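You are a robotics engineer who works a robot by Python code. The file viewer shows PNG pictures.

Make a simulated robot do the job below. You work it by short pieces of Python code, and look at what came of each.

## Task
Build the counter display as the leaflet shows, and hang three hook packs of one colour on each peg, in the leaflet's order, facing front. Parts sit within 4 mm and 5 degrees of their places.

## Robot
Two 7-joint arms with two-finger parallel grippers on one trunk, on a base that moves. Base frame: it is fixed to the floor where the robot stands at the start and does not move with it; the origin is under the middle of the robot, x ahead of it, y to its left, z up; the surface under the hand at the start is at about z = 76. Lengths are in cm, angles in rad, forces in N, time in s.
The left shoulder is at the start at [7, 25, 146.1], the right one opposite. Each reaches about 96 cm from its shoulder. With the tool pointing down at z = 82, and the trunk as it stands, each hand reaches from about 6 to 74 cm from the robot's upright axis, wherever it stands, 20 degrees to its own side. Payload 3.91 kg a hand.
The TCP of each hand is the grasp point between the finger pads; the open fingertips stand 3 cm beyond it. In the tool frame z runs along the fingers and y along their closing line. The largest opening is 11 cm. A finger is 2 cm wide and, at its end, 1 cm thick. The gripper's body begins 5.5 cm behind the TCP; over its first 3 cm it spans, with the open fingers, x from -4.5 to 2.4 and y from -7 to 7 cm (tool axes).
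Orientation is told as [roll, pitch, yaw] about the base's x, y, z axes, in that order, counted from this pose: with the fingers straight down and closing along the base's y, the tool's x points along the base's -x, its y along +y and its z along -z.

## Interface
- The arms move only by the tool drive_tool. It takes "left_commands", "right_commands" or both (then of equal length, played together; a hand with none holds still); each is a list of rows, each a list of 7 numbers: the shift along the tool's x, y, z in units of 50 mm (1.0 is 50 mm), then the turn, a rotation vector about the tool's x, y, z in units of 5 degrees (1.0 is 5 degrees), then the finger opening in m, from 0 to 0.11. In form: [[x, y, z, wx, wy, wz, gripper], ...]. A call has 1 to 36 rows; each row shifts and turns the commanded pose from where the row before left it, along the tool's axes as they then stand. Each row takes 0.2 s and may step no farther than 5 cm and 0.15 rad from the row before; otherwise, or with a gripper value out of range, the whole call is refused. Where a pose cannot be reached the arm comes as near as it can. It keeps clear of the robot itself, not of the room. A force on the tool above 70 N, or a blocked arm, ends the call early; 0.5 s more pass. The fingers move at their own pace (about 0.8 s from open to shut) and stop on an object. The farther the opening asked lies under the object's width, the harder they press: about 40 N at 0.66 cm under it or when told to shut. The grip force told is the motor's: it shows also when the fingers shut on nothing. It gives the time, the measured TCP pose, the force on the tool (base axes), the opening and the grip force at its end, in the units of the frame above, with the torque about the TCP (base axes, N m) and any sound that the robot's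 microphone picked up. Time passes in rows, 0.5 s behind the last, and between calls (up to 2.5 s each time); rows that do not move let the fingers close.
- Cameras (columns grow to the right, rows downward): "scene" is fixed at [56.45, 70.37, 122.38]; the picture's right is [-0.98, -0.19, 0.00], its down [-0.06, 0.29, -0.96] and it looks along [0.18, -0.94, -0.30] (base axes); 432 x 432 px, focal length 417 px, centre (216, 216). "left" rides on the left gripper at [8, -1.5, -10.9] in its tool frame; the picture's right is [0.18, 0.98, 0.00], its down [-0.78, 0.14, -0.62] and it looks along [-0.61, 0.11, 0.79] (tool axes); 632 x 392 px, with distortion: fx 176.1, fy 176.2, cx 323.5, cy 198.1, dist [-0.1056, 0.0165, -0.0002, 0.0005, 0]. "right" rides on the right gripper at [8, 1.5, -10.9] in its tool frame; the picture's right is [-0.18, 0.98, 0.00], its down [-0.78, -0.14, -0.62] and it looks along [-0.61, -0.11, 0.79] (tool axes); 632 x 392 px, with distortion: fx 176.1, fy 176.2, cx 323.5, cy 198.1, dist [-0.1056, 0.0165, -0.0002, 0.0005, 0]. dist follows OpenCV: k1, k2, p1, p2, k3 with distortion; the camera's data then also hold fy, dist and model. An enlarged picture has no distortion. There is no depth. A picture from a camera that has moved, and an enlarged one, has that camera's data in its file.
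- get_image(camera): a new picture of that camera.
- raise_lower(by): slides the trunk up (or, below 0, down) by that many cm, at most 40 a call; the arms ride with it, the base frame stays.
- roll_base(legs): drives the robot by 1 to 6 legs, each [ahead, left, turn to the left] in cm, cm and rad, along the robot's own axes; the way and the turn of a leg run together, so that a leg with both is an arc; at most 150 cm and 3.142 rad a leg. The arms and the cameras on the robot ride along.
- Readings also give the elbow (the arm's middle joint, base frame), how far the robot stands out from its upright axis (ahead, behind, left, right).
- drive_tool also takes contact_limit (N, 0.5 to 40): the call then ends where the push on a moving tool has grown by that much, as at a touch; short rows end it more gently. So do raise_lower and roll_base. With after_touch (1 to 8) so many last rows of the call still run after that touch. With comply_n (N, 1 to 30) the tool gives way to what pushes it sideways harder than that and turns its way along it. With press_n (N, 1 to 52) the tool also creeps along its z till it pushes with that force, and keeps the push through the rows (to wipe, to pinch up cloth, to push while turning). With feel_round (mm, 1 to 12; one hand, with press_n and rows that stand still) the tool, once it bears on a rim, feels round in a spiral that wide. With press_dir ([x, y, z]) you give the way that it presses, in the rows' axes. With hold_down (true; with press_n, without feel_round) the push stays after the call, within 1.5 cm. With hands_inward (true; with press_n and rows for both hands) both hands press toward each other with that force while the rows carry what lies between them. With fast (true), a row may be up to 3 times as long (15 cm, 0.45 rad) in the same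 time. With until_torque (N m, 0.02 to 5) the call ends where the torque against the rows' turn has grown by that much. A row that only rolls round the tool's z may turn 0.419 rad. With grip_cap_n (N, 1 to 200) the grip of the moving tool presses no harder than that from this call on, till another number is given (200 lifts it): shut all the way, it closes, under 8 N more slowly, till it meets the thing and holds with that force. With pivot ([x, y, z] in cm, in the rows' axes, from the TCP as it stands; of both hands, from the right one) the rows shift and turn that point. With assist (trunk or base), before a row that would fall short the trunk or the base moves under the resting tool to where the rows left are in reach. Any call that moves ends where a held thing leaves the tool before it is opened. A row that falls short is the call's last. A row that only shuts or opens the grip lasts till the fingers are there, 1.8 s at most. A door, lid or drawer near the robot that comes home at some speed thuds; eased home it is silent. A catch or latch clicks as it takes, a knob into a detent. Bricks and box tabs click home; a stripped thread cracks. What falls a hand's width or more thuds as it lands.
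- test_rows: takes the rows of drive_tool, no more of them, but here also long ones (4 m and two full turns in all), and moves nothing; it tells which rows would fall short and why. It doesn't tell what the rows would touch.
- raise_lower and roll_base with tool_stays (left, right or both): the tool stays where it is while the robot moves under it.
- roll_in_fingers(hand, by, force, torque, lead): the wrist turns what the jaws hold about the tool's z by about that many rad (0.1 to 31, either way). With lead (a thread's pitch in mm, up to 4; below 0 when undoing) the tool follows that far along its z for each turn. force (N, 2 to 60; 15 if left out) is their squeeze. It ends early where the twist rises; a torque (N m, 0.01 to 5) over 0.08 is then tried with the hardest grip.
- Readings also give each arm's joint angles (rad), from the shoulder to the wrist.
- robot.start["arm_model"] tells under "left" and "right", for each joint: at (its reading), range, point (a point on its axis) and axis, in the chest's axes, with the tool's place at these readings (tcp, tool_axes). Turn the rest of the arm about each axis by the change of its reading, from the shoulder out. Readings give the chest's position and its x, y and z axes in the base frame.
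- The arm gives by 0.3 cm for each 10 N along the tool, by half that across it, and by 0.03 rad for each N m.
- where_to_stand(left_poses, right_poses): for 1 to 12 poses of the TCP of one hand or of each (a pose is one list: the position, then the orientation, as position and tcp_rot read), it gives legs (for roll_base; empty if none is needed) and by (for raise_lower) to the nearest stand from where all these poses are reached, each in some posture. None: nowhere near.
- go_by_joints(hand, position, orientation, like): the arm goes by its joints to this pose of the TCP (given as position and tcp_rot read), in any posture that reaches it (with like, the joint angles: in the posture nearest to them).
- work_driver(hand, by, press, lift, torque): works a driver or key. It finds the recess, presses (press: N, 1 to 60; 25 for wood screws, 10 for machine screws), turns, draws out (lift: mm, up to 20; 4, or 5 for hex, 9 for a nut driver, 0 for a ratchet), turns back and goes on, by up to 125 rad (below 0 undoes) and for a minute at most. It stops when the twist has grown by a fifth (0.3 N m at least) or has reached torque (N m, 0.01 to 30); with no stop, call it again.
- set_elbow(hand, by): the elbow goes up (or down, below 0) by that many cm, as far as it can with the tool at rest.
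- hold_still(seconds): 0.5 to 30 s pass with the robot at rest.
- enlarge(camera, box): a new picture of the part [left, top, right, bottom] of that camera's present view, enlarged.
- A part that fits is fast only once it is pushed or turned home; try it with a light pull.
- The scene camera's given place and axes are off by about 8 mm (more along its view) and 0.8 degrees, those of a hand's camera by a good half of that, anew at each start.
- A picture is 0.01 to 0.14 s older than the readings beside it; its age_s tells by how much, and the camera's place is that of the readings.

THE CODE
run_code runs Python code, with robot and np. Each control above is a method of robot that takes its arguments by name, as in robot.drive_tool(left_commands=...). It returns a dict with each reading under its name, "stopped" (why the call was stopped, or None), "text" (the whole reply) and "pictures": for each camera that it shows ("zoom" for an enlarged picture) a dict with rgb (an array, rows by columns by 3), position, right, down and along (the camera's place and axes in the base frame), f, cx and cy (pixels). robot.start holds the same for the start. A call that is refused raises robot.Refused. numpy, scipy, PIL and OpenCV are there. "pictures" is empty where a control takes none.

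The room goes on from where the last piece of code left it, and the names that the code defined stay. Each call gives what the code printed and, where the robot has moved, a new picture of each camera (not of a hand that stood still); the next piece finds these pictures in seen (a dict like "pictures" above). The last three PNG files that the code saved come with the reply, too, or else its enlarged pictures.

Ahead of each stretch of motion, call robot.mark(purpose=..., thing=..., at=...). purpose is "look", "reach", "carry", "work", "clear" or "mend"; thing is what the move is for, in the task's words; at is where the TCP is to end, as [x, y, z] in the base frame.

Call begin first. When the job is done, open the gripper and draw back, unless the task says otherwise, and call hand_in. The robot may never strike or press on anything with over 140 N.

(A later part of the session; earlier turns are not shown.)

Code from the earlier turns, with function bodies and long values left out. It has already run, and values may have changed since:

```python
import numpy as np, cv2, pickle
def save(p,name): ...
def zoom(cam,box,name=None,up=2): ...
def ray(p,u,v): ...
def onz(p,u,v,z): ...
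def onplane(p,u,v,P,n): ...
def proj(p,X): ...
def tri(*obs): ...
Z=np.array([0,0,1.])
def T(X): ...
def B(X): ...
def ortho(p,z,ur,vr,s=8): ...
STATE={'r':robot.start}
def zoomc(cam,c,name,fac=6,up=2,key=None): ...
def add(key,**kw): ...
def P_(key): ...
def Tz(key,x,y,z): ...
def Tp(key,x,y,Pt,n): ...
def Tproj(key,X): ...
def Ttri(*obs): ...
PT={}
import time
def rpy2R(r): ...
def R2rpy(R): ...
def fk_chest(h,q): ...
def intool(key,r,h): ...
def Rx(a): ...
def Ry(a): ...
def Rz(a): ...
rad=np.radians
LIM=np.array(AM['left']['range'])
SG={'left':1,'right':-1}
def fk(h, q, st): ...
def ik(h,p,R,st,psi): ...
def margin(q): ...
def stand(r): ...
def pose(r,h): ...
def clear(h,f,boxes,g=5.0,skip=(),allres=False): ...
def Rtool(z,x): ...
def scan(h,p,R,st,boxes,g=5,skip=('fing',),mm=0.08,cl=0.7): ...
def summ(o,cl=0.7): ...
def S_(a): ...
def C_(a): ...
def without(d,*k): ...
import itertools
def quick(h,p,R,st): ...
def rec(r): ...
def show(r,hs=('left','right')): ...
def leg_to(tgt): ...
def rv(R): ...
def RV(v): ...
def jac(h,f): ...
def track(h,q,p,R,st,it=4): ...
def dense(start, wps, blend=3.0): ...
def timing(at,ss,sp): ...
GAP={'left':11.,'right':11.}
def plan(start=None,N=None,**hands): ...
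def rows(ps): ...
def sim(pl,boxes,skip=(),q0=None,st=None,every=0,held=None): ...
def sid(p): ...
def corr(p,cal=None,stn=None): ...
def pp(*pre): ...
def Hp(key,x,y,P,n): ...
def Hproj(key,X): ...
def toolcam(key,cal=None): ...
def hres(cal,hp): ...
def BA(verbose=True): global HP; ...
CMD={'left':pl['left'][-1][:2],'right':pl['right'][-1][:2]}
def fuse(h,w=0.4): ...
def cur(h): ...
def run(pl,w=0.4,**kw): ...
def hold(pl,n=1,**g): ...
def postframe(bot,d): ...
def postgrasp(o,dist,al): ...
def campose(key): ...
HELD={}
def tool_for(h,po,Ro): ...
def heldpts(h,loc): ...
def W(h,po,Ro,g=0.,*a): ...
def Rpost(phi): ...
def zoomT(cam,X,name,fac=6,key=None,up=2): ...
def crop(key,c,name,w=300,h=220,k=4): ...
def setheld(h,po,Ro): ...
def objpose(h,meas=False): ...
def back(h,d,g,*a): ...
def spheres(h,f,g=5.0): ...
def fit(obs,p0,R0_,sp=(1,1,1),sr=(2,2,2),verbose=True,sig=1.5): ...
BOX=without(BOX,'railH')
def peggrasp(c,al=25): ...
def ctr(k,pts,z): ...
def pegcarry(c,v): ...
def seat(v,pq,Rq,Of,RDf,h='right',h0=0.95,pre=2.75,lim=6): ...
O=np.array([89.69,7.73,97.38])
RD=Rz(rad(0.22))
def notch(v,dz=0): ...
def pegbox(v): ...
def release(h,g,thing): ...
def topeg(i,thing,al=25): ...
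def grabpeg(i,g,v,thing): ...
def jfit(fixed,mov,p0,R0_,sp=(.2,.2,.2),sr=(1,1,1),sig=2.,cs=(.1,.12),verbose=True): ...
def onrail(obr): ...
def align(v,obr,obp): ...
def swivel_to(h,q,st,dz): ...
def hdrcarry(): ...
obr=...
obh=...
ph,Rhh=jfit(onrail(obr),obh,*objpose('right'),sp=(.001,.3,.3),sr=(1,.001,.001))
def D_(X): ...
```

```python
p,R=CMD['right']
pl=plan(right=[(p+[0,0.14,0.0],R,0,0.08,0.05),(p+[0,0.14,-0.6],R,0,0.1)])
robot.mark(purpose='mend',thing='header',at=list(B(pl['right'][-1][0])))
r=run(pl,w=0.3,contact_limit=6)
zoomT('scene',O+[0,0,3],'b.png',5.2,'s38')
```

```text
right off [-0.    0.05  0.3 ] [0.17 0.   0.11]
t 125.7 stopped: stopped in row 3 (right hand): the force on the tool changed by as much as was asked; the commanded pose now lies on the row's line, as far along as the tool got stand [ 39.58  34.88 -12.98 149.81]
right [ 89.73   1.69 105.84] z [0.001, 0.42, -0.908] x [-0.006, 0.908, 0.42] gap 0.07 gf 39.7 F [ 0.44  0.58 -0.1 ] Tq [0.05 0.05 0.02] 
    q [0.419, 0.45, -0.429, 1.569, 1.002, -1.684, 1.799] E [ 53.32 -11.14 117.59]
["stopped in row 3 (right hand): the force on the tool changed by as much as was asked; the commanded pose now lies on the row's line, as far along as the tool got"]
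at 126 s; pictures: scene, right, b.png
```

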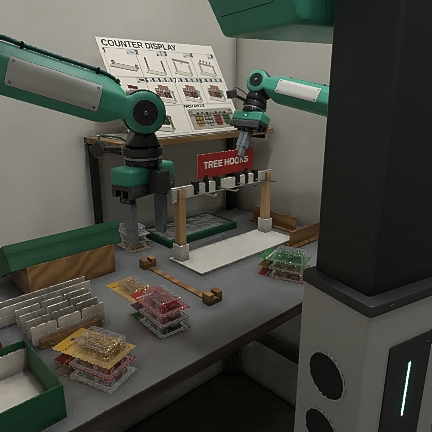

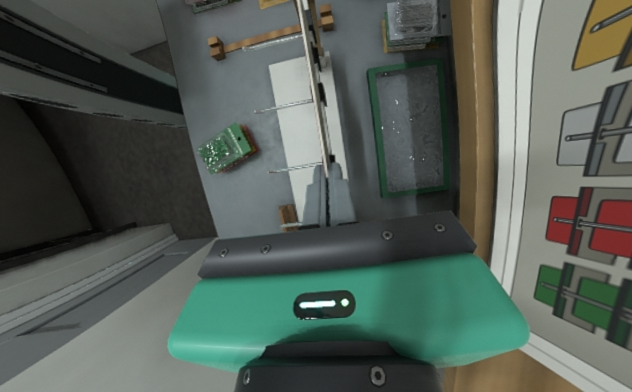

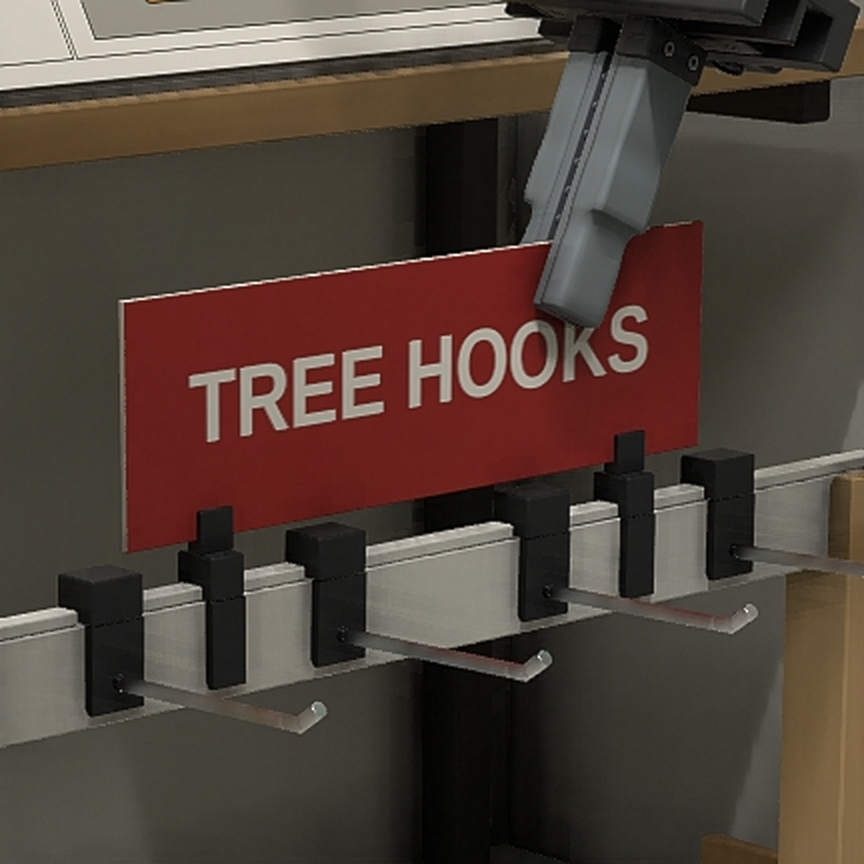

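```python
add('s32',t1=(230,505),t2=(411,463),t3=(578,428),t4=(728,386),k1=(220,518),k2=(401,476),k3=(567,438),k4=(718,397))
add('r41',t4=(934,530),t3=(478,576),t2=(39,625),k4=(956,458),k3=(502,510),k2=(85,560),B1BL=(105,526),B1BR=(268,517),EFR=(467,335),EFL=(322,361),A1BL=(996,540))
add('r43',t1=(420,203),t2=(458,385),t3=(494,543),k1=(434,206),A1BL=(399,408),A1BR=(441,487),A1FR=(328,549),A1FL=(283,476),D3FR=(807,203)); add('r46',t3=(14,583)); add('r44',k1=(58,305))
add('r31',t1=(333,487),k1=(402,452),A1BL=(307,437),A1BR=(571,662),A3BL=(367,346),A3BR=(604,579),A1FL=(80,663))
sd=BA()
for n in ['t1','k1','t2','k2','t3','k3','t4','k4']: print(n,D_(PT[n]),sd[n])
def packframe(FL,FR,BL,BR,z=None):
    P=np.array([FL,FR,BL,BR]); a=(P[2]+P[3]-P[0]-P[1])/2; l=(P[0]+P[2]-P[1]-P[3])/2; print('size',np.linalg.norm(a),np.linalg.norm(l))
    an=np.arctan2(a[1],a[0]); a=np.array([np.cos(an),np.sin(an),0]); c=P.mean(0)+a*4.87
    return c,np.stack([-Z,np.cross(a,-Z),a],1)
for s in ['A1','B1']:
    c,Rk=packframe(*[PT[s+n] for n in['FL','FR','BL','BR']]); print(s,c,np.degrees(np.arctan2(Rk[1,2],Rk[0,2])))
    if s=='A1':
        print('hole',(PT['A1H']-c)@Rk,[(Tz('l3',*xy,c[2])-c)@Rk for xy in [(604,651),(655,661),(627,636),(632,676)]])
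        print('base',[(Tz('l3',*xy,c[2]+.05)-c)@Rk for xy in [(434,126),(787,275),(776,620)]]); print('top',[(Tz('l3',*xy,c[2]+2.2)-c)@Rk for xy in [(343,165),(690,310),(690,650),(382,535)]])
    else:
        print('base',[(Tz('l14',*xy,c[2]+.05)-c)@Rk for xy in [(487,349),(417,596),(690,668)]]); print('top',[(Tz('l14',*xy,c[2]+2.2)-c)@Rk for xy in [(565,314),(875,415),(778,658),(481,572)]])
        print('hole',[(Tz('l20',*xy,c[2])-c)@Rk for xy in [(1127,284),(1165,284),(1153,267),(1138,302)]])
zoomc('left',(245,95),'a.png',fac=4.2,key='l30'); zoomc('left',(362,108),'b.png',fac=4.2,key='l31')
```

```text
rms 0.68 hand 0.6
scene [ 0.04 -0.14  0.05] [-0.47 -0.37  0.43] sd [0.02 0.03 0.02] [0.07 0.06 0.07]
left [ 0.08  0.65 -0.28] [0.06 0.15 0.24] sd [0.04 0.04 0.03] [0.01 0.03 0.02]
right [-0.2  -0.11 -0.05] [-0.47  0.02  0.19] sd [0.04 0.04 0.03] [0.01 0.03 0.02]
  outlier l18 lsTFL [-2.14  7.4 ] 4.8
  outlier r1 rsTBL [-2.79  6.06] 4.6
  outlier r1 p1FR [ 5.17 -2.62] 3.8
  outlier r31 A1BR [3.17 4.43] 3.9
t1 [-8.49 12.04 -1.33] [0.03 0.03 0.04]
k1 [-7.82 12.01 -1.86] [0.03 0.03 0.04]
t2 [-8.5   4.09 -1.32] [0.03 0.05 0.03]
k2 [-7.78  3.93 -1.86] [0.04 0.07 0.03]
t3 [-8.52 -3.93 -1.37] [0.03 0.03 0.04]
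k3 [-7.76 -4.01 -1.83] [0.04 0.07 0.04]
t4 [ -8.45 -11.83  -1.17] [0.04 0.06 0.04]
k4 [ -7.69 -11.98  -1.65] [0.04 0.06 0.05]
size 12.15617457938824 6.955121946970272
A1 [70.11 11.73 80.76] 17.48200849607895
hole [-0.03  0.   -0.07] [array([ 0.  , -0.48,  0.07]), array([ 0.  ,  0.43, -0.19]), array([ 0.  , -0.06, -0.56]), array([0.  , 0.01, 0.45])]
base [array([-0.05, -2.65, -9.96]), array([ -0.05,   2.63, -10.25]), array([-0.05,  2.63, -2.55])]
top [array([-2.2 , -2.32, -9.91]), array([ -2.2 ,   2.5 , -10.13]), array([-2.2 ,  2.49, -2.88]), array([-2.2 , -2.42, -2.72])]
size 12.172657568788134 6.9541055868623864
B1 [73.3  47.05 80.74] -2.9283726161871777
base [array([ -0.05,   2.61, -10.18]), array([ -0.05,  -2.62, -10.03]), array([-0.05, -2.58, -2.52])]
top [array([-2.2 ,  2.32, -9.97]), array([-2.2 ,  2.4 , -2.83]), array([-2.2 , -2.46, -2.69]), array([-2.2 , -2.4 , -9.96])]
hole [array([ 0.  , -0.46,  0.04]), array([ 0.  ,  0.57, -0.21]), array([ 0.  , -0.12, -0.48]), array([0.  , 0.24, 0.36])]
at 126 s; pictures: a.png, b.png
```

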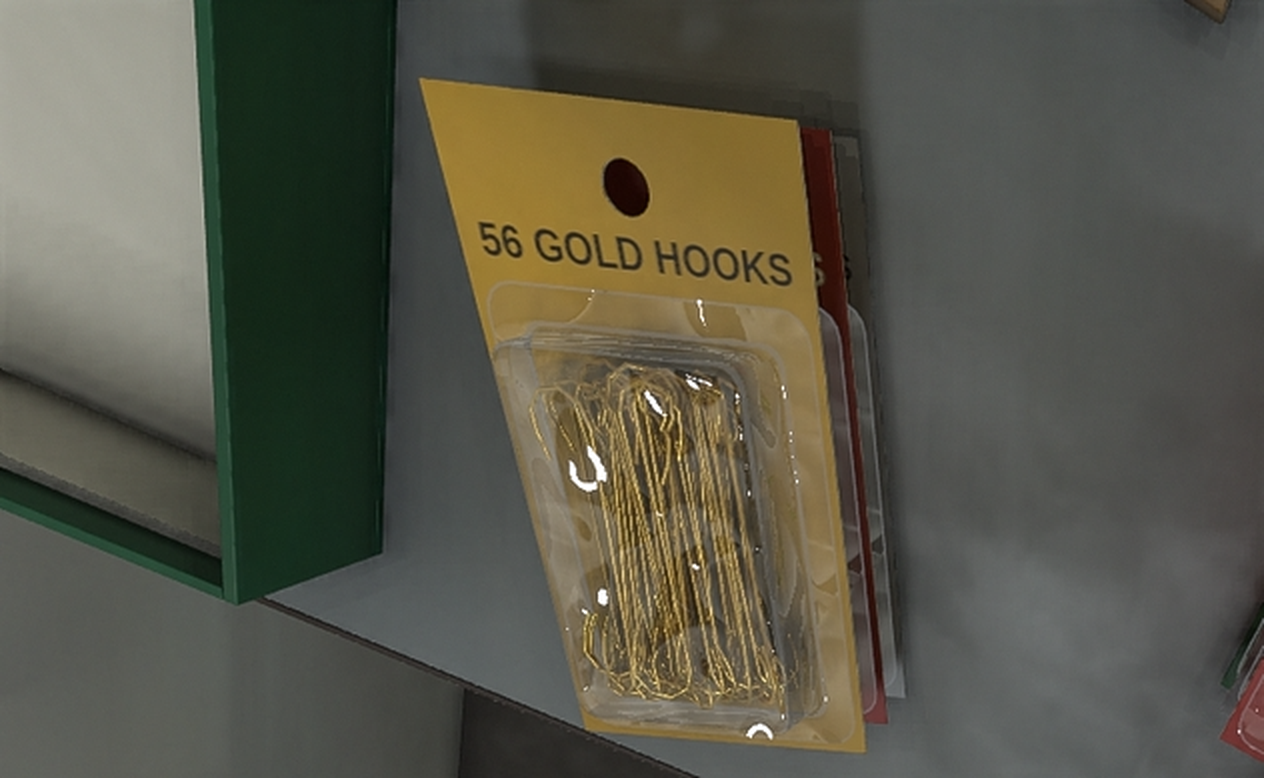

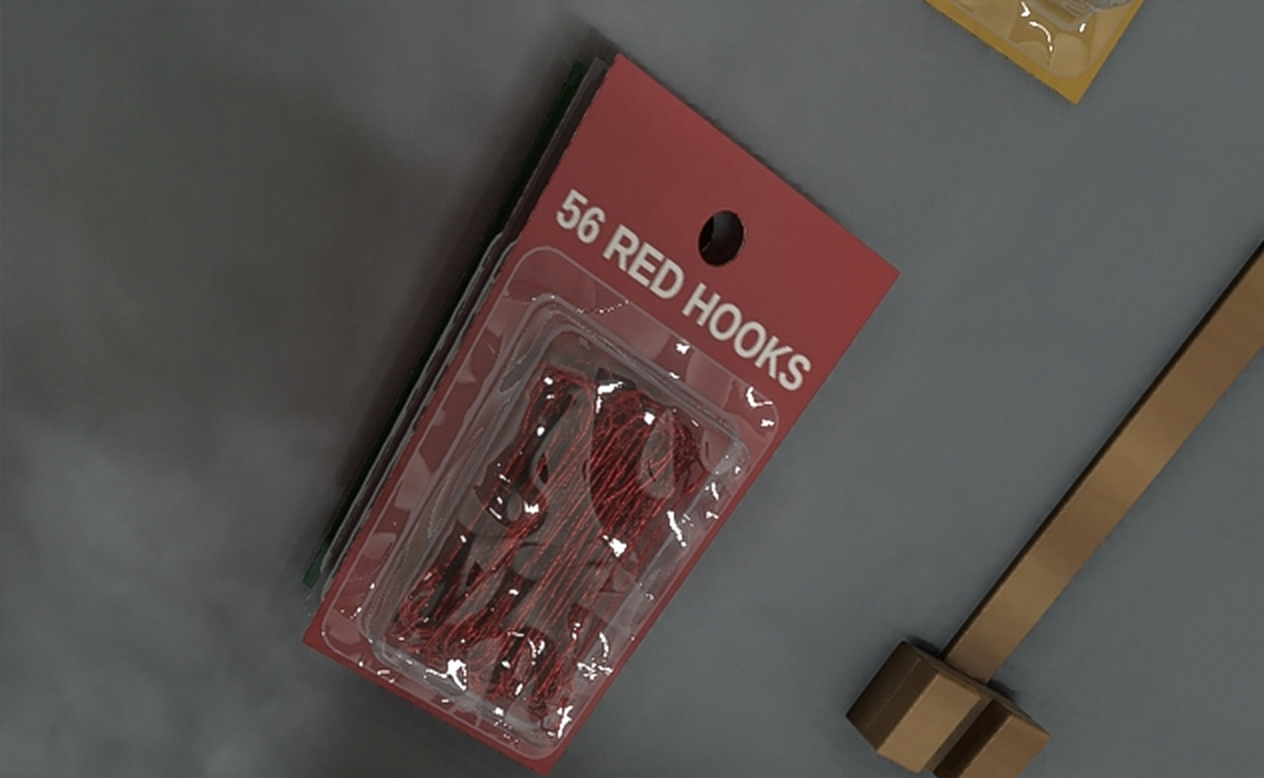

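```python
PM={'TL':(0,3.48,1.27),'TR':(0,-3.48,1.27),'BL':(0,3.48,-10.89),'BR':(0,-3.48,-10.89),'H':(0,0,0)}
packloc=[(0,y,z) for y in(-3.48,-1.7,0,1.7,3.48) for z in np.linspace(-10.89,1.27,9)]+[(-2.2,y,z) for y in(-2.4,2.4) for z in(-2.8,-6.3,-10)]
def lying(c,deg): a=np.array([C_(deg),S_(deg),0]); return np.array(c,float),np.stack([-Z,np.cross(a,-Z),a],1)
ZC=[80.76,78.46,76.16]
PK={}
for i in range(3):
    PK['A%d'%(i+1)]=lying([70.05,11.73,ZC[i]],17.5); PK['B%d'%(i+1)]=lying([73.25,47.05,ZC[i]],-2.9)
X=[Tz('l30',*xy,ZC[0]) for xy in [(582,727),(865,752),(419,77),(797,120)]]; c,Rk=packframe(*X); print(c,Tz('l30',626,187,ZC[0]))
for i in range(3):
    PK['C%d'%(i+1)]=(np.r_[c[:2],ZC[i]]-Rk[:,2]*.06,Rk)
    m=np.mean([PT['D%dF%s'%(j,s)] for j in(1,2,3) for s in'LR'],0); PK['D%d'%(i+1)]=lying([m[0]+10.89*C_(2.3),m[1]-10.89*S_(2.3),ZC[i]],-2.3)
print(PK['C1'],PK['D1'][0])
def gripin(theta,d):
    Rg=Rtool([C_(theta),0,S_(theta)],[0,0,1]); return np.array([-(0.33+abs(S_(theta))),0,-d])-3*Rg[:,2],Rg
def packgrasp(n,theta=0,d=6.0):
    c,Rk=PK[n]; t,Rg=gripin(theta,d); return c+Rk@t,Rk@Rg
def heldpack(theta=0,d=6.0): t,Rg=gripin(theta,d); return -Rg.T@t,Rg.T
PV={'gold':12,'silver':4,'red':-4,'green':-12}; PI={'gold':1,'silver':2,'red':3,'green':4}
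TIP={c:PT['t%d'%i].copy() for c,i in PI.items()}; KNEE={c:PT['k%d'%i].copy() for c,i in PI.items()}
def Rb(beta): return RD@Ry(rad(beta))
print(Rb(20)@[0,0,-1])
TD=RD@np.array([-0.82,0,0.57])
def prethread(col): return TIP[col]+TD*0.9+[0,0,-0.05]
def wire(col,x):
    root=O+RD@[-0.86,PV[col],-1.88]; k=KNEE[col]; return root+(k-root)*(x-0.86)/(np.linalg.norm(k-root))
DEPTH={1:2.2,2:4.68,3:7.15}
def carrywp(h,n,col,beta=20):
    c,Rk=PK[n]; pt=prethread(col)
    return [W(h,c+[0,0,2.5],Rk,0,0.5,2),W(h,pt+[-3.5,0,0.3],Rb(beta+8),0,1,3),W(h,pt,Rb(beta),0,0.4)]
def threadwp(h,col,layer,beta=20,bend=-3,off=np.zeros(3)):
    o=off+[0,0,-0.05]; w=[W(h,KNEE[col]+o+[0,0,0.03],Rb(beta),0,0.12,0.25)]
    return w+[W(h,wire(col,DEPTH[layer])+o+[0,0,-0.12],Rb(bend),0,0.4)]
def stackbox(n,k):
    c,Rk=PK[n+'3']; P=c+np.array([PM[a] for a in('TL','TR','BL','BR')])@Rk.T
    return (list(P.min(0)[:2])+[76],list(P.max(0)[:2])+[76.1+2.3*k])
BOX['hdr']=([89,-3.3,97],[90.4,18.8,105.2]); BOX['hdrH']=([83.5,-20.2,76],[103.2,-16.4,81.1])
for s in 'ABCD': BOX[s]=stackbox(s,3)
def chain(h,start,q,segs,st=None,held=None,every=0):
    for nm,wps,bx,hl in segs:
        pl=plan(start={h:start},**{h:wps}); print(nm,end=': '); q=sim(pl,bx,q0=q,st=st,every=every,held={h:heldpts(h,packloc)} if hl else None); start=pl[h][-1]
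    return start,q
def cycle(h,start,q,n,col,layer,first=None,theta=0,d=6.0,beta=20,st=None,every=0):
    HELD[h]=heldpack(theta,d); g=packgrasp(n,theta,d); bx=dict(BOX); bx[n[0]]=stackbox(n[0],3-int(n[1]))
    p,R,_=start
    go=(first or [(p-R[:,2]*4,R,5.8,0.6,2)])+[(g[0]+[0,0,6],g[1],6.2,1,2),g+(6.2,0.4)]
    return chain(h,start,q,[(n+' go',go,bx,False),(n+' carry',carrywp(h,n,col,beta)+threadwp(h,col,layer,beta),without(bx,'w1','w2','w3','w4'),True)],st=st,every=every)
def sim(pl,boxes,skip=(),q0=None,st=None,every=0,held=None):
    st=st or stand(STATE['r']); out={}; F={}
    for h,ps in pl.items():
        q=np.array(q0[h] if q0 else STATE['r'][h+'_joint angles'],float); worst={}; mm=(9,); F[h]=[];err=0; dq=0
        for k,(p,R,g) in enumerate(ps):
            qa=q
            if k:
                pp,Rp,_=ps[k-1]
                for a in (0.25,0.5,0.75): q=track(h,q,pp+a*(p-pp),RV(a*rv(R@Rp.T))@Rp,st,1)
            q=track(h,q,p,R,st,3); f=fk(h,q,st); F[h].append((f,g)); m=np.minimum(q-LIM[:,0],LIM[:,1]-q); mm=min(mm,(round(float(m.min()),2),'J%d'%(m.argmin()+1),k)); err=max(err,np.linalg.norm(f['p']-p)); dq=max(dq,np.abs(q-qa).max())
            D,Nn,names=clear(h,f,boxes,g,skip,True)
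            for j,nm in enumerate(names):
                i=D[:,j].argmin()
                if D[i,j]<worst.get(nm,(99,))[0]: worst[nm]=(round(float(D[i,j]),1),Nn[i],k)
            if held is not None and h in held:
                Ph=p+held[h]@R.T
                for nm in names:
                    d=np.maximum(np.array(boxes[nm][0])-Ph,Ph-np.array(boxes[nm][1])); dd=(np.linalg.norm(np.maximum(d,0),axis=1)+np.minimum(d.max(1),0)).min()
                    if dd<worst.get('held-'+nm,(99,))[0]: worst['held-'+nm]=(round(float(dd),1),k)
            if every and k%every==0: print('   ',k,p,q,f['E'])
        msg=f"{h} n={len(ps)-1} {mm} dq={dq:.2f} err={err:.2f} q={q} E={np.round(f['E'])} "+str({k:v for k,v in sorted(worst.items(),key=lambda x:x[1][0]) if v[0]<2})
        out[h]=q
        if len(pl)>1: print(msg)
    for h in SG:
        if h not in F: out[h]=np.array(STATE['r'][h+'_joint angles'] if not q0 else q0[h]); F[h]=[(fk(h,out[h],st),GAP[h])]*len(next(iter(F.values())))
    dm=99
    for (fa,ga),(fb,gb) in zip(F['left'],F['right']):
        Pa,Ra,_=spheres('left',fa,ga);Pb,Rb_,_=spheres('right',fb,gb)
        dm=min(dm,(np.linalg.norm(Pa[:,None]-Pb[None],axis=2)-Ra[:,None]-Rb_[None]).min())
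    print(msg if len(pl)==1 else '','arms',round(dm,1))
    return out
Hsave=HELD['right']
p,R=CMD['right']; s=(p,R,2.0); q=None
s,q=cycle('right',s,q,'A1','green',1,first=[(p-R[:,2]*3.5+[0,0,0.5],R,2.0,0.6,1.5),([78,3,108],Rtool([0,0.2,-1],[0.6,0.8,0]),5,1,6)],every=4)
s,q=cycle('right',s,q,'A2','gold',1)
s,q=cycle('right',s,q,'A3','red',1)
```

```text
size 12.08543395897643 6.985157898781074
[67.31 66.2  80.76] [67.2  66.15 80.76]
(array([67.25, 66.17, 80.76]), array([[-0.  , -0.35,  0.94],
       [-0.  ,  0.94,  0.35],
       [-1.  ,  0.  ,  0.  ]])) [115.56  28.23  80.76]
[-0.34 -0.   -0.94]
A1 go:     0 [ 89.73   1.69 105.84] [ 0.43  0.45 -0.43  1.55  1.   -1.68  1.79] [ 53.39 -10.99 117.44]
    4 [ 87.74   0.69 109.26] [ 0.4   0.49 -0.39  1.68  1.   -1.76  1.96] [ 52.04 -12.19 117.71]
    8 [ 79.87   2.6  108.04] [ 0.21  0.49 -0.36  1.95  0.8  -1.83  2.48] [ 45.51 -10.99 115.39]
    12 [71.79  6.15 99.86] [-0.07  0.44 -0.41  2.03  0.48 -1.72  2.84] [ 36.53  -6.79 113.23]
    16 [64.72  9.73 90.25] [-0.33  0.21 -0.34  1.93  0.09 -1.54  2.98] [ 28.21   3.78 112.14]
    20 [64.33  9.93 84.76] [-0.33  0.19 -0.35  1.78  0.06 -1.4   2.99] [ 28.57   4.57 111.92]
right n=21 (0.01, 'J7', 17) dq=0.14 err=0.00 q=[-0.32  0.19 -0.35  1.75  0.06 -1.38  2.99] E=[ 29.   5. 112.] {'hdr': (0.2, 'fing', 0), 'A': (0.3, 'fing', 21)} arms 30.2
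A1 carry:     0 [64.33  9.93 84.09] [-0.32  0.19 -0.35  1.75  0.06 -1.38  2.99] [ 28.71   4.62 111.87]
    4 [65.45  7.65 87.66] [-0.39  0.24 -0.28  1.89  0.11 -1.27  2.99] [ 25.91   3.33 113.05]
    8 [68.4   1.68 90.48] [-0.52  0.31 -0.14  1.91  0.26 -0.72  2.97] [ 21.42   1.04 115.66]
    12 [71.27 -3.73 92.99] [-0.53  0.41 -0.12  1.8   0.46 -0.15  2.97] [ 20.74  -2.72 117.16]
    16 [75.48 -4.18 92.04] [-0.41  0.43 -0.21  1.64  0.49  0.07  2.99] [ 24.66  -4.17 115.57]
    20 [76.97 -4.3  91.18] [-0.36  0.43 -0.24  1.58  0.49  0.1   2.99] [ 26.29  -4.39 114.94]
    24 [80.48 -4.29 90.26] [-0.22  0.45 -0.38  1.39  0.54  0.39  2.99] [ 30.93  -5.83 113.91]
    28 [84.09 -4.29 89.32] [-0.04  0.45 -0.59  1.14  0.65  0.72  2.99] [ 37.41  -7.13 113.28]
right n=29 (0.01, 'J7', 0) dq=0.15 err=0.00 q=[-0.01  0.45 -0.63  1.1   0.66  0.76  2.99] E=[ 38.  -7. 113.] {'held-A': (0.1, 0), 'A': (0.3, 'fing', 0), 'held-postR': (1.1, 29), 'held-k4': (1.5, 29), 'held-hdr': (1.6, 29), 'held-rail': (1.7, 29)} arms 30.3
A2 go: right n=22 (0.01, 'J7', 0) dq=0.22 err=0.00 q=[-0.36 -0.04 -0.12  1.68 -0.08 -1.32  2.73] E=[ 29.  13. 112.] {'A': (0.3, 'fing', 22)} arms 30.3
A2 carry: right n=29 (0.06, 'J7', 28) dq=0.15 err=0.00 q=[-0.19 -0.1  -0.29  1.13  0.05  0.66  2.94] E=[ 36.  15. 110.] {'held-A': (0.1, 0), 'A': (0.3, 'fing', 0), 'held-postL': (1.1, 29), 'held-k1': (1.5, 29), 'held-hdr': (1.7, 29), 'held-rail': (1.8, 29)} arms 21.5
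A3 go: right n=22 (0.06, 'J7', 0) dq=0.17 err=0.00 q=[-0.33  0.06 -0.22  1.6  -0.02 -1.27  2.85] E=[ 30.  10. 111.] {'table': (0.3, 'fing', 22), 'A': (0.3, 'fing', 22)} arms 23.9
A3 carry: right n=29 (0.01, 'J7', 28) dq=0.14 err=0.00 q=[-0.11  0.25 -0.44  1.16  0.4   0.67  2.99] E=[ 36.   1. 111.] {'held-table': (0.1, 0), 'held-A': (0.1, 0), 'table': (0.3, 'fing', 0), 'A': (0.3, 'fing', 0), 'held-k3': (1.5, 29), 'held-hdr': (1.6, 29), 'held-rail': (1.7, 29)} arms 30.8
at 126 s; pictures: none, as the robot has not moved
```

```python
def light(h,q,ps,st):
    mm=9;err=0;dq=0;j6=9
    for (pp,Rp,_),(p,R,g) in zip(ps[:-1],ps[1:]):
        qa=q; q=track(h,q,(pp+p)/2,RV(0.5*rv(R@Rp.T))@Rp,st,1); q=track(h,q,p,R,st,2)
        m=np.minimum(q-LIM[:,0],LIM[:,1]-q); m[3]=min(m[3],q[3]-0.35); mm=min(mm,m.min()); dq=max(dq,np.abs(q-qa).max())
    return q,mm,dq,np.linalg.norm(fk(h,q,st)['p']-p)
def cyc_ps(h,start,n,col,layer,theta=0,d=6.0,beta=20):
    HELD[h]=heldpack(theta,d); g=packgrasp(n,theta,d); p,R,_=start
    w=[(p-R[:,2]*4,R,5.8,1,2),(g[0]+[0,0,6],g[1],6.2,1,2),g+(6.2,1,0)]+carrywp(h,n,col,beta)+[W(h,wire(col,DEPTH[layer]),Rb(-3),0)]
    w=[a[:3] for a in w]
    return plan(start={h:start},**{h:w})[h]
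seq=[('A1','green',1),('B1','red',1),('C1','gold',1),('B2','silver',2),('B3','green',2)]
start=(np.array([60,30,95.]),Rtool([0,0,-1],[1,0,0]),6); PS=[]; s=start
for n,col,l in seq: ps=cyc_ps('left',s,n,col,l); PS.append(ps); s=ps[-1]
gD=packgrasp('D1',30,7.7); print(gD[0])
res=[]; t0=time.time()
for st in itertools.product([26,31,36],[20,25,30],rad([-35,-25,-15]),[128,138]):
    if st[1]-25*np.cos(st[2])+7*np.sin(st[2])-9.5<-25+4: continue
    nd=[ps for ps in range(20,131,10) for q in ik('left',gD[0],gD[1],st,rad(ps))[:1] if margin(q)>0.1 and q[3]>0.45]
    o=ik('left',start[0],start[1],st,rad(45))
    if not o: continue
    q=o[0]; m=[]
    for ps in PS:
        q,mm,dq,e=light('left',q,ps,st); m.append(mm if e<0.05 else -1)
    res.append((min(m),st,m,nd))
res.sort(key=lambda x:-x[0]); print(time.time()-t0)
for x in res[:16]: print(x[1][:2],round(np.degrees(x[1][2])),x[1][3],np.round(x[2],2),x[3])
```

```text
[106.37  28.6   84.19]
8.365374565124512
(26, 20) -25 138 [0.04 0.23 0.2  0.19 0.15] [20, 30, 40, 50, 60, 70, 80, 90, 100, 110, 120, 130]
(26, 30) -35 138 [0.03 0.11 0.07 0.04 0.03] [20, 30, 40, 50, 60, 70, 80, 90, 100, 110, 120, 130]
(26, 25) -25 138 [0.02 0.18 0.18 0.12 0.12] [20, 30, 40, 50, 60, 70, 80, 90, 100, 110, 120, 130]
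(31, 20) -25 138 [0.02 0.14 0.15 0.08 0.06] [20, 30, 40, 50, 60, 70, 80, 90, 100, 110, 120, 130]
(31, 20) -15 138 [0.01 0.17 0.19 0.11 0.11] [20, 30, 40, 50, 60, 70, 80, 90, 100, 110, 120, 130]
(36, 30) -25 138 [0.02 0.03 0.05 0.01 0.04] [20, 30, 40, 50, 60, 70, 80, 90, 100, 110, 120, 130]
(26, 20) -35 138 [0.01 0.2  0.17 0.18 0.12] [20, 30, 40, 50, 60, 70, 80, 90, 100, 110, 120, 130]
(31, 25) -25 138 [0.01 0.08 0.05 0.02 0.01] [20, 30, 40, 50, 60, 70, 80, 90, 100, 110, 120, 130]
(26, 20) -15 138 [0.01 0.22 0.25 0.22 0.19] [20, 30, 40, 50, 60, 70, 80, 90, 100, 110, 120, 130]
(36, 20) -15 138 [0.01 0.07 0.07 0.01 0.01] [20, 30, 40, 50, 60, 70, 80, 90, 100, 110, 120, 130]
(31, 30) -25 138 [0.03 0.06 0.02 0.01 0.01] [20, 30, 40, 50, 60, 70, 80, 90, 100, 110, 120, 130]
(36, 25) -25 138 [0.01 0.01 0.01 0.02 0.03] [20, 30, 40, 50, 60, 70, 80, 90, 100, 110, 120, 130]
(36, 25) -15 138 [0.03 0.02 0.01 0.02 0.02] [20, 30, 40, 50, 60, 70, 80, 90, 100, 110, 120, 130]
(31, 30) -35 138 [0.02 0.02 0.01 0.01 0.03] [20, 30, 40, 50, 60, 70, 80, 90, 100, 110, 120, 130]
(36, 30) -35 138 [0.01 0.01 0.01 0.01 0.03] [20, 30, 40, 50, 60, 70, 80, 90, 100, 110, 120, 130]
(31, 25) -15 138 [0.03 0.04 0.08 0.05 0.01] [20, 30, 40, 50, 60, 70, 80, 90, 100, 110, 120, 130]
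at 126 s; pictures: none, as the robot has not moved
```

```python
import inspect
from PIL import Image
for c in ['scene','left','right']:
    p=robot.get_image(camera=c)['pictures'][c]
    im=Image.fromarray(p['rgb']); im=im.resize((im.width*2,im.height*2),Image.LANCZOS); im.save(f'now_{c}.png')
```

```text
at 126 s; pictures: now_scene.png, now_left.png, now_right.png
```

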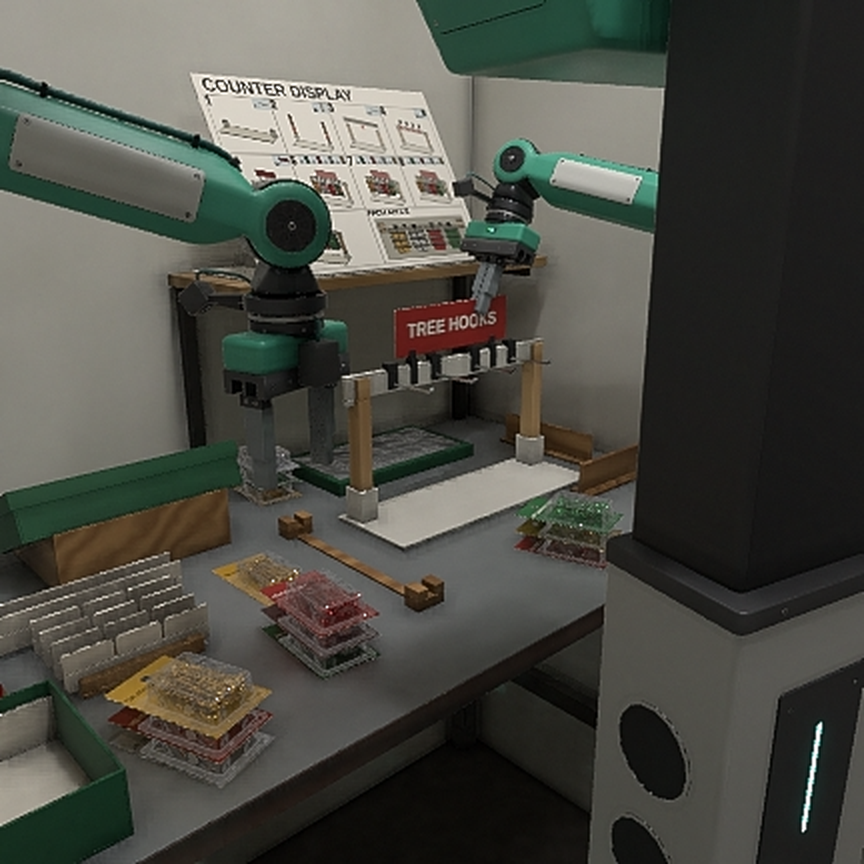

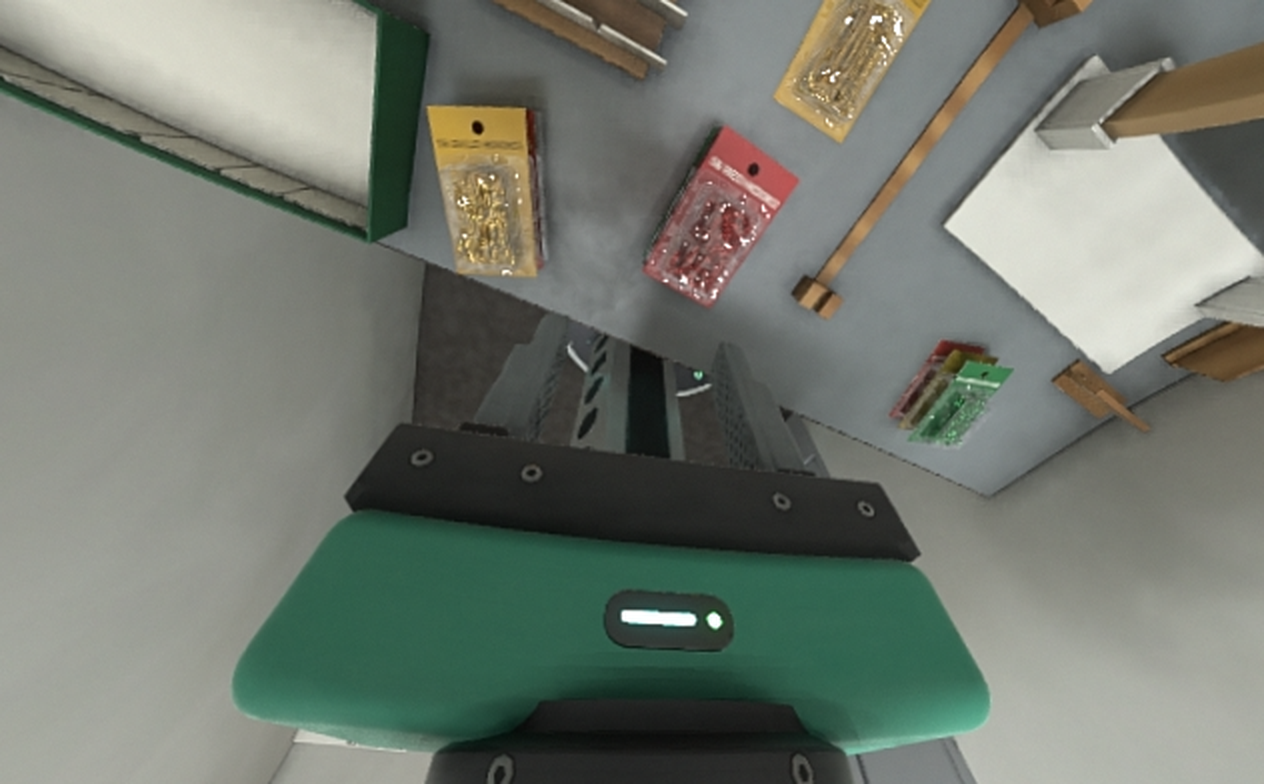

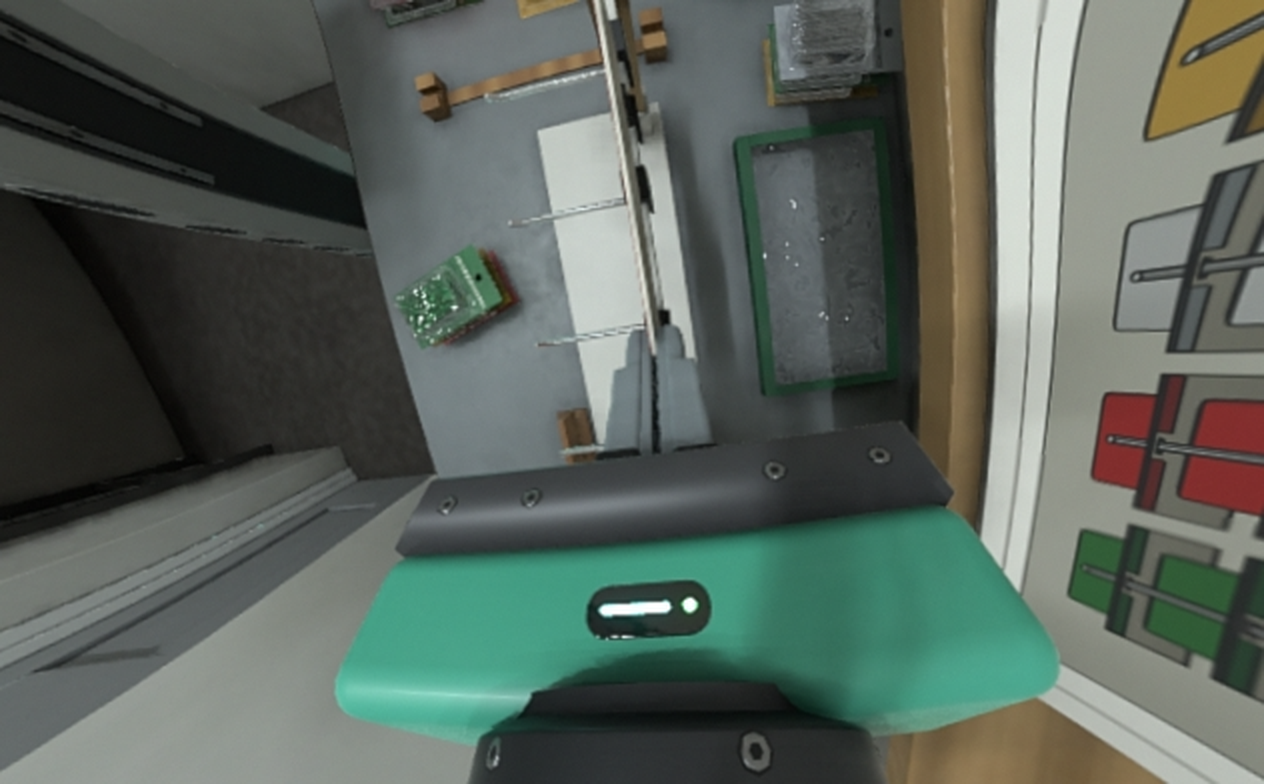

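```python
import time
ORDER=[('A1','green',1),('A2','gold',1),('A3','red',1),('B1','red',2),('B2','silver',2),('B3','green',2),('C1','gold',2),('C2','red',3),('C3','silver',3)]
def light2(h,q,ps,st):
    mm=(9,0);dq=0;j6=9
    for (pp,Rp,_),(p,R,g) in zip(ps[:-1],ps[1:]):
        qa=q; q=track(h,q,(pp+p)/2,RV(0.5*rv(R@Rp.T))@Rp,st,1); q=track(h,q,p,R,st,2)
        m=np.minimum(q-LIM[:,0],LIM[:,1]-q); m[3]=min(m[3],q[3]-0.35); mm=min(mm,(m.min(),m.argmin()+1)); dq=max(dq,np.abs(q-qa).max()); j6=min(j6,abs(q[5]))
    return q,mm,dq,j6
h='left'
g=packgrasp('A1'); start=(g[0]+[0,0,12],g[1],6.2)
PS=[];s=start
for n,c,l in ORDER:
    ps=cyc_ps(h,s,n,c,l); PS.append(ps); s=ps[-1]
print([len(p) for p in PS])
t0=time.time()
for st in [(26,20,rad(-25),138),(26,20,rad(-15),138),(24,18,rad(-20),138),(22,15,rad(-20),136)]:
    for psi in (20,40,60):
        for q in ik(h,start[0],start[1],st,rad(psi)):
            if margin(q)<0.05 or q[5]>0: continue
            o=[]; q0=q
            for ps in PS:
                q,mm,dq,j6=light2(h,q,ps,st); o.append(f'{mm[0]:.2f}J{mm[1]}/{dq:.2f}/{j6:.2f}')
            print(np.round([st[0],st[1],np.degrees(st[2]),st[3]]),psi,q0,'\n    ',' '.join(o),q)
print(time.time()-t0)
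```

```text
[25, 36, 36, 38, 36, 41, 45, 43, 45]
[ 26.  20. -25. 138.] 60 [ 0.6   0.48 -1.18  2.05  0.75 -1.79 -1.1 ] 
     0.13J6/0.13/1.56 0.13J6/0.12/1.50 0.09J6/0.12/1.46 0.07J6/0.17/0.77 0.03J6/0.18/0.70 0.01J6/0.18/0.67 0.01J6/0.24/0.42 0.01J6/0.28/0.37 0.02J6/0.21/0.35 [ 0.79  0.34 -1.98  1.47 -0.62 -1.96 -0.94]
[ 26.  20. -15. 138.] 60 [ 0.67  0.32 -1.26  1.94  0.75 -1.8  -1.2 ] 
     0.15J6/0.14/1.57 0.17J2/0.13/1.51 0.18J6/0.13/1.47 0.16J6/0.18/0.86 0.13J6/0.18/0.75 0.04J3/0.18/0.63 0.02J3/0.27/0.57 0.02J3/0.31/0.49 0.01J3/0.26/0.44 [ 0.98  0.08 -2.3   1.37 -0.33 -1.95 -0.77]
[ 24.  18. -20. 138.] 60 [ 0.62  0.45 -1.17  2.    0.76 -1.79 -1.2 ] 
     0.16J6/0.13/1.56 0.25J6/0.12/1.50 0.18J6/0.12/1.46 0.16J6/0.19/0.80 0.13J6/0.20/0.71 0.07J6/0.20/0.61 0.04J3/0.27/0.50 0.01J6/0.31/0.42 0.02J6/0.28/0.36 [ 0.97  0.22 -2.26  1.43 -0.37 -1.96 -0.76]
[ 22.  15. -20. 136.] 60 [ 0.62  0.52 -1.1   2.06  0.81 -1.81 -1.25] 
     0.14J6/0.13/1.58 0.28J6/0.12/1.53 0.20J6/0.12/1.49 0.18J6/0.20/0.80 0.16J6/0.22/0.72 0.12J6/0.22/0.63 0.10J6/0.25/0.53 0.03J3/0.31/0.46 0.01J6/0.30/0.39 [ 1.03  0.31 -2.28  1.52 -0.37 -1.95 -0.75]
1.113363265991211
at 126 s; pictures: none, as the robot has not moved
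```

```python
t0=time.time(); RES=[]
import itertools
for u,v,hd,zc in itertools.product((12,18,24,30),(12,18,24),(-30,-20,-10,0),(130,136,142)):
    st=(u,v,rad(hd),zc)
    Sr=np.array([u,v,0])+Rz(rad(hd))@[7,-25,0]
    if Sr[1]<-12.5: continue
    gD=packgrasp('D1',30,7.7)
    okD=max([min(margin(q),q[3]-0.35) for ps in range(0,130,10) for q in ik(h,gD[0],gD[1],st,rad(ps))] or [-9])
    if okD<0.1: continue
    best=None
    for psi in (50,60,70):
        for q in ik(h,start[0],start[1],st,rad(psi)):
            if margin(q)<0.05 or q[5]>0: continue
            o=[]; q0=q
            for ps in PS:
                q,mm,dq,j6=light2(h,q,ps[::2]+[ps[-1]],st); o.append(mm)
            sc=np.mean([min(a[0],0.3) for a in o])
            if best is None or sc>best[0]: best=(sc,psi,o,q)
    if best: RES.append((best[0],(u,v,hd,zc),round(okD,2),best[1],' '.join(f'{a[0]:.2f}J{a[1]}' for a in best[2]),best[3]))
    if time.time()-t0>100: print('cut',u,v); break
RES.sort(key=lambda x:-x[0])
for r_ in RES[:14]: print(r_)
print(time.time()-t0,len(RES))
```

```text
(np.float64(0.2821136742116824), (18, 18, -30, 142), np.float64(0.37), 50, '0.20J6 0.44J6 0.38J6 0.37J6 0.38J6 0.32J6 0.28J6 0.31J6 0.26J6', array([ 0.55,  0.48, -1.57,  1.3 , -0.87, -1.66, -0.96]))
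(np.float64(0.28084925117758963), (12, 18, -30, 136), np.float64(0.17), 60, '0.22J6 0.43J6 0.35J6 0.36J6 0.38J6 0.33J6 0.28J6 0.30J6 0.23J6', array([ 0.85,  0.55, -1.85,  1.4 , -0.59, -1.71, -0.9 ]))
(np.float64(0.2337205141201569), (18, 18, -20, 136), np.float64(0.36), 50, '0.06J6 0.32J6 0.32J6 0.30J6 0.32J6 0.29J6 0.23J6 0.21J6 0.11J3', array([ 1.06,  0.25, -2.27,  1.4 , -0.31, -1.85, -0.74]))
(np.float64(0.22781709264178288), (12, 18, -30, 130), np.float64(0.42), 60, '0.11J6 0.32J6 0.25J6 0.26J6 0.30J6 0.25J6 0.20J6 0.23J6 0.14J6', array([ 0.99,  0.61, -1.93,  1.58, -0.51, -1.78, -0.95]))
(np.float64(0.22543936598960837), (24, 18, -20, 142), np.float64(0.5), 50, '0.16J6 0.29J2 0.31J6 0.29J6 0.29J6 0.25J6 0.19J6 0.16J6 0.10J6', array([ 0.84,  0.23, -2.14,  1.29, -0.5 , -1.87, -0.78]))
(np.float64(0.2069960887256059), (12, 24, -30, 130), np.float64(0.35), 60, '0.12J6 0.29J6 0.24J6 0.25J6 0.27J6 0.23J6 0.21J6 0.16J6 0.11J6', array([ 1.27,  0.32, -2.37,  1.47, -0.05, -1.86, -0.66]))
(np.float64(0.2007296440179252), (18, 18, -30, 136), np.float64(0.6), 50, '0.07J6 0.31J6 0.25J6 0.24J6 0.27J6 0.20J6 0.17J6 0.19J6 0.12J6', array([ 0.73,  0.55, -1.76,  1.51, -0.71, -1.8 , -0.99]))
(np.float64(0.19298303422077903), (18, 24, -30, 142), np.float64(0.3), 50, '-0.03J4 0.11J4 0.35J6 0.33J6 0.33J6 0.13J4 0.22J4 0.22J6 0.18J6', array([ 0.81,  0.3 , -1.97,  1.18, -0.5 , -1.79, -0.8 ]))
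(np.float64(0.1875601317398927), (24, 18, -30, 142), np.float64(0.7), 50, '0.17J6 0.31J6 0.25J6 0.23J6 0.23J6 0.19J6 0.13J6 0.13J6 0.06J6', array([ 0.68,  0.43, -1.9 ,  1.39, -0.67, -1.91, -0.86]))
(np.float64(0.18701526067279559), (24, 18, -10, 142), np.float64(0.19), 60, '-0.02J4 0.06J2 0.33J2 0.35J2 0.37J2 0.06J2 0.09J2 0.33J2 0.28J6', array([ 0.77,  0.11, -2.04,  1.17, -0.67, -1.7 , -0.89]))
(np.float64(0.17758767261821973), (18, 24, -20, 136), np.float64(0.26), 50, '0.08J6 0.16J2 0.31J6 0.29J6 0.30J6 0.13J2 0.15J2 0.18J6 0.01J3', array([ 1.1 ,  0.08, -2.33,  1.27, -0.16, -1.83, -0.71]))
(np.float64(0.167040779370039), (18, 24, -30, 136), np.float64(0.55), 50, '0.07J6 0.27J6 0.23J6 0.22J6 0.22J6 0.19J6 0.15J6 0.11J6 0.06J6', array([ 1.02,  0.32, -2.18,  1.4 , -0.28, -1.92, -0.76]))
(np.float64(0.15969027265765562), (24, 24, -10, 136), np.float64(0.38), 70, '0.03J2 0.03J2 0.26J2 0.27J2 0.27J2 0.01J2 0.01J2 0.28J6 0.27J6', array([ 0.75,  0.08, -1.84,  1.25, -0.77, -1.67, -1.1 ]))
(np.float64(0.14762331538476586), (24, 24, -30, 142), np.float64(0.65), 50, '0.16J6 0.24J6 0.22J6 0.20J6 0.18J6 0.14J6 0.10J6 0.05J6 0.03J6', array([ 0.87,  0.23, -2.18,  1.27, -0.32, -1.97, -0.71]))
20.44213080406189 57
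at 126 s; pictures: none, as the robot has not moved
```

```python
r=STATE['r']; st0=stand(r); print(st0); print(r['text'])
qL=np.array(r['left_joint angles']); 
def ride(pose_,sa,sb):
    p,R=pose_[:2]; Rr=Rz(sb[2]-sa[2]); return np.array([sb[0],sb[1],sb[3]])+Rr@(p-[sa[0],sa[1],sa[3]]),Rr@R
RES=[]
for u,v,hd,zc in itertools.product((15,18,21),(16,19),(-35,-30,-25),(139,142,145)):
    st=(u,v,rad(hd),zc)
    gD=packgrasp('D1',30,7.7)
    okD=max([min(margin(q),q[3]-0.35) for ps in range(0,130,10) for q in ik(h,gD[0],gD[1],st,rad(ps))] or [-9])
    if okD<0.15: continue
    s0=ride(CMD['left'],st0,st)+(6.5,)
    g=packgrasp('A1'); p0=plan(start={h:s0},left=[(g[0]+[0,0,12],g[1],6.2)])[h]
    for dz in (0,-8):
        q=swivel_to(h,qL,st,dz) if dz else qL
        o=[]
        for ps in [p0]+PS:
            q,mm,dq,j6=light2(h,q,ps[::2]+[ps[-1]],st); o.append(mm)
        sc=np.mean([min(a[0],0.35) for a in o[1:]])
        RES.append((round(sc,2),(u,v,hd,zc),round(okD,2),dz,' '.join(f'{a[0]:.2f}J{a[1]}' for a in o),q))
RES.sort(key=lambda x:-x[0])
for r_ in RES[:16]: print(r_)
```

```text
(np.float64(39.57973655120081), np.float64(34.87701734954687), np.float64(-0.2266236023722715), np.float64(149.81))
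t: 125.7
left_position: [82.43, 3.17, 99.73]
left_tcp_rot: [0.001, -0.001, 2.764]
left_contact_force: [-0.5, -0.2, -1.0]
left_torque: [0.0, 0.0, -0.02]
left_finger_gap: 6.47
left_grip_force: 0.0
left_joint angles: [0.803, 0.955, -2.035, 2.346, 0.421, -1.253, -0.935]
left_elbow: [111.31, 22.24, 132.11]
right_position: [72.95, -52.27, 105.84]
right_tcp_rot: [0.004, 0.433, -2.205]
right_contact_force: [0.7, 0.2, -0.1]
right_torque: [0.07, 0.01, 0.02]
right_finger_gap: 0.07
right_grip_force: 39.7
right_joint angles: [0.419, 0.45, -0.429, 1.569, 1.002, -1.684, 1.799]
right_elbow: [36.09, -40.8, 117.59]
right joints allow a turn about the tool's z of: [1.571, -4.887]
trunk travel left (down, up): [-93.4, 0.6]
robot x, y, heading: [52.48, 4.09, -0.867]
stands out: [63.5, 29.0, 64.5, 49.8]
chest position: [52.76, 3.94, 149.81]
chest axes: [[0.647, -0.7625, -0.0029], [0.7625, 0.647, -0.0003], [0.0021, -0.002, 1.0]]
stopped in row 3 (right hand): the force on the tool changed by as much as was asked; the commanded pose now lies on the row's line, as far along as the tool got
(np.float64(0.34), (18, 16, -35, 145), np.float64(0.35), -8, '0.20J4 0.29J6 0.47J4 0.43J6 0.43J6 0.42J6 0.37J6 0.35J6 0.48J6 0.45J1', array([ 0.14,  0.44, -0.93,  1.27, -1.3 , -1.39, -1.02]))
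(np.float64(0.34), (18, 16, -30, 145), np.float64(0.22), -8, '0.20J4 0.26J6 0.36J4 0.47J6 0.46J6 0.46J6 0.38J4 0.37J6 0.43J6 0.39J6', array([ 0.39,  0.45, -1.35,  1.21, -1.06, -1.54, -0.95]))
(np.float64(0.34), (18, 19, -35, 145), np.float64(0.33), -8, '0.20J4 0.26J6 0.35J4 0.42J6 0.41J6 0.41J6 0.36J6 0.33J6 0.37J6 0.33J6', array([ 0.37,  0.46, -1.31,  1.22, -1.03, -1.58, -0.95]))
(np.float64(0.33), (15, 19, -35, 142), np.float64(0.26), -8, '0.19J4 0.22J6 0.44J4 0.41J6 0.40J6 0.43J6 0.36J6 0.34J6 0.40J6 0.40J6', array([ 0.34,  0.5 , -1.17,  1.29, -1.08, -1.49, -1.04]))
(np.float64(0.33), (18, 16, -35, 142), np.float64(0.49), -8, '0.20J4 0.23J6 0.42J6 0.37J6 0.37J6 0.38J6 0.31J6 0.30J6 0.35J6 0.36J6', array([ 0.16,  0.5 , -0.98,  1.38, -1.23, -1.44, -1.08]))
(np.float64(0.33), (18, 16, -30, 142), np.float64(0.38), -8, '0.20J4 0.19J6 0.45J6 0.40J6 0.39J6 0.41J6 0.33J6 0.31J6 0.38J6 0.36J6', array([ 0.38,  0.5 , -1.31,  1.33, -1.06, -1.54, -1.03]))
(np.float64(0.33), (21, 16, -30, 145), np.float64(0.44), -8, '0.20J4 0.24J6 0.45J4 0.42J6 0.40J6 0.40J6 0.34J6 0.31J6 0.37J6 0.34J6', array([ 0.33,  0.45, -1.31,  1.26, -1.11, -1.56, -0.98]))
(np.float64(0.33), (21, 16, -25, 145), np.float64(0.32), -8, '0.20J4 0.21J6 0.33J4 0.45J6 0.43J6 0.44J6 0.35J4 0.34J6 0.36J6 0.30J6', array([ 0.52,  0.39, -1.61,  1.21, -0.93, -1.64, -0.92]))
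(np.float64(0.32), (15, 16, -30, 139), np.float64(0.31), -8, '0.19J4 0.14J6 0.40J6 0.40J6 0.39J6 0.43J6 0.33J6 0.32J6 0.37J6 0.36J6', array([ 0.46,  0.55, -1.34,  1.39, -0.99, -1.53, -1.06]))
(np.float64(0.32), (18, 16, -25, 142), np.float64(0.25), -8, '0.20J4 0.16J6 0.43J6 0.44J6 0.42J6 0.45J6 0.36J6 0.34J6 0.34J6 0.28J6', array([ 0.65,  0.43, -1.72,  1.28, -0.8 , -1.66, -0.91]))
(np.float64(0.31), (15, 19, -35, 139), np.float64(0.41), -8, '0.19J4 0.15J6 0.40J6 0.35J6 0.34J6 0.38J6 0.30J6 0.28J6 0.34J6 0.33J6', array([ 0.34,  0.54, -1.14,  1.4 , -1.07, -1.51, -1.11]))
(np.float64(0.31), (18, 19, -30, 142), np.float64(0.36), -8, '0.19J4 0.16J6 0.41J4 0.39J6 0.37J6 0.39J6 0.33J6 0.29J6 0.31J6 0.26J6', array([ 0.58,  0.45, -1.6 ,  1.28, -0.84, -1.68, -0.95]))
(np.float64(0.31), (21, 19, -30, 145), np.float64(0.42), -8, '0.20J4 0.21J6 0.31J4 0.40J6 0.38J6 0.39J6 0.32J4 0.29J6 0.31J6 0.25J6', array([ 0.51,  0.4 , -1.59,  1.21, -0.89, -1.69, -0.91]))
(np.float64(0.3), (15, 19, -30, 139), np.float64(0.28), -8, '0.17J6 0.12J6 0.38J6 0.38J6 0.37J6 0.40J6 0.33J6 0.31J6 0.32J6 0.27J6', array([ 0.67,  0.5 , -1.65,  1.34, -0.77, -1.67, -0.97]))
(np.float64(0.3), (18, 19, -35, 142), np.float64(0.47), -8, '0.19J4 0.19J6 0.42J6 0.35J6 0.34J6 0.36J6 0.30J6 0.27J6 0.31J6 0.27J6', array([ 0.41,  0.52, -1.35,  1.34, -0.98, -1.63, -1.01]))
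(np.float64(0.3), (18, 19, -25, 142), np.float64(0.21), -8, '0.20J4 0.14J6 0.28J4 0.43J6 0.41J6 0.43J6 0.30J4 0.33J6 0.32J6 0.25J6', array([ 0.73,  0.35, -1.85,  1.22, -0.68, -1.71, -0.87]))
at 126 s; pictures: none, as the robot has not moved
```

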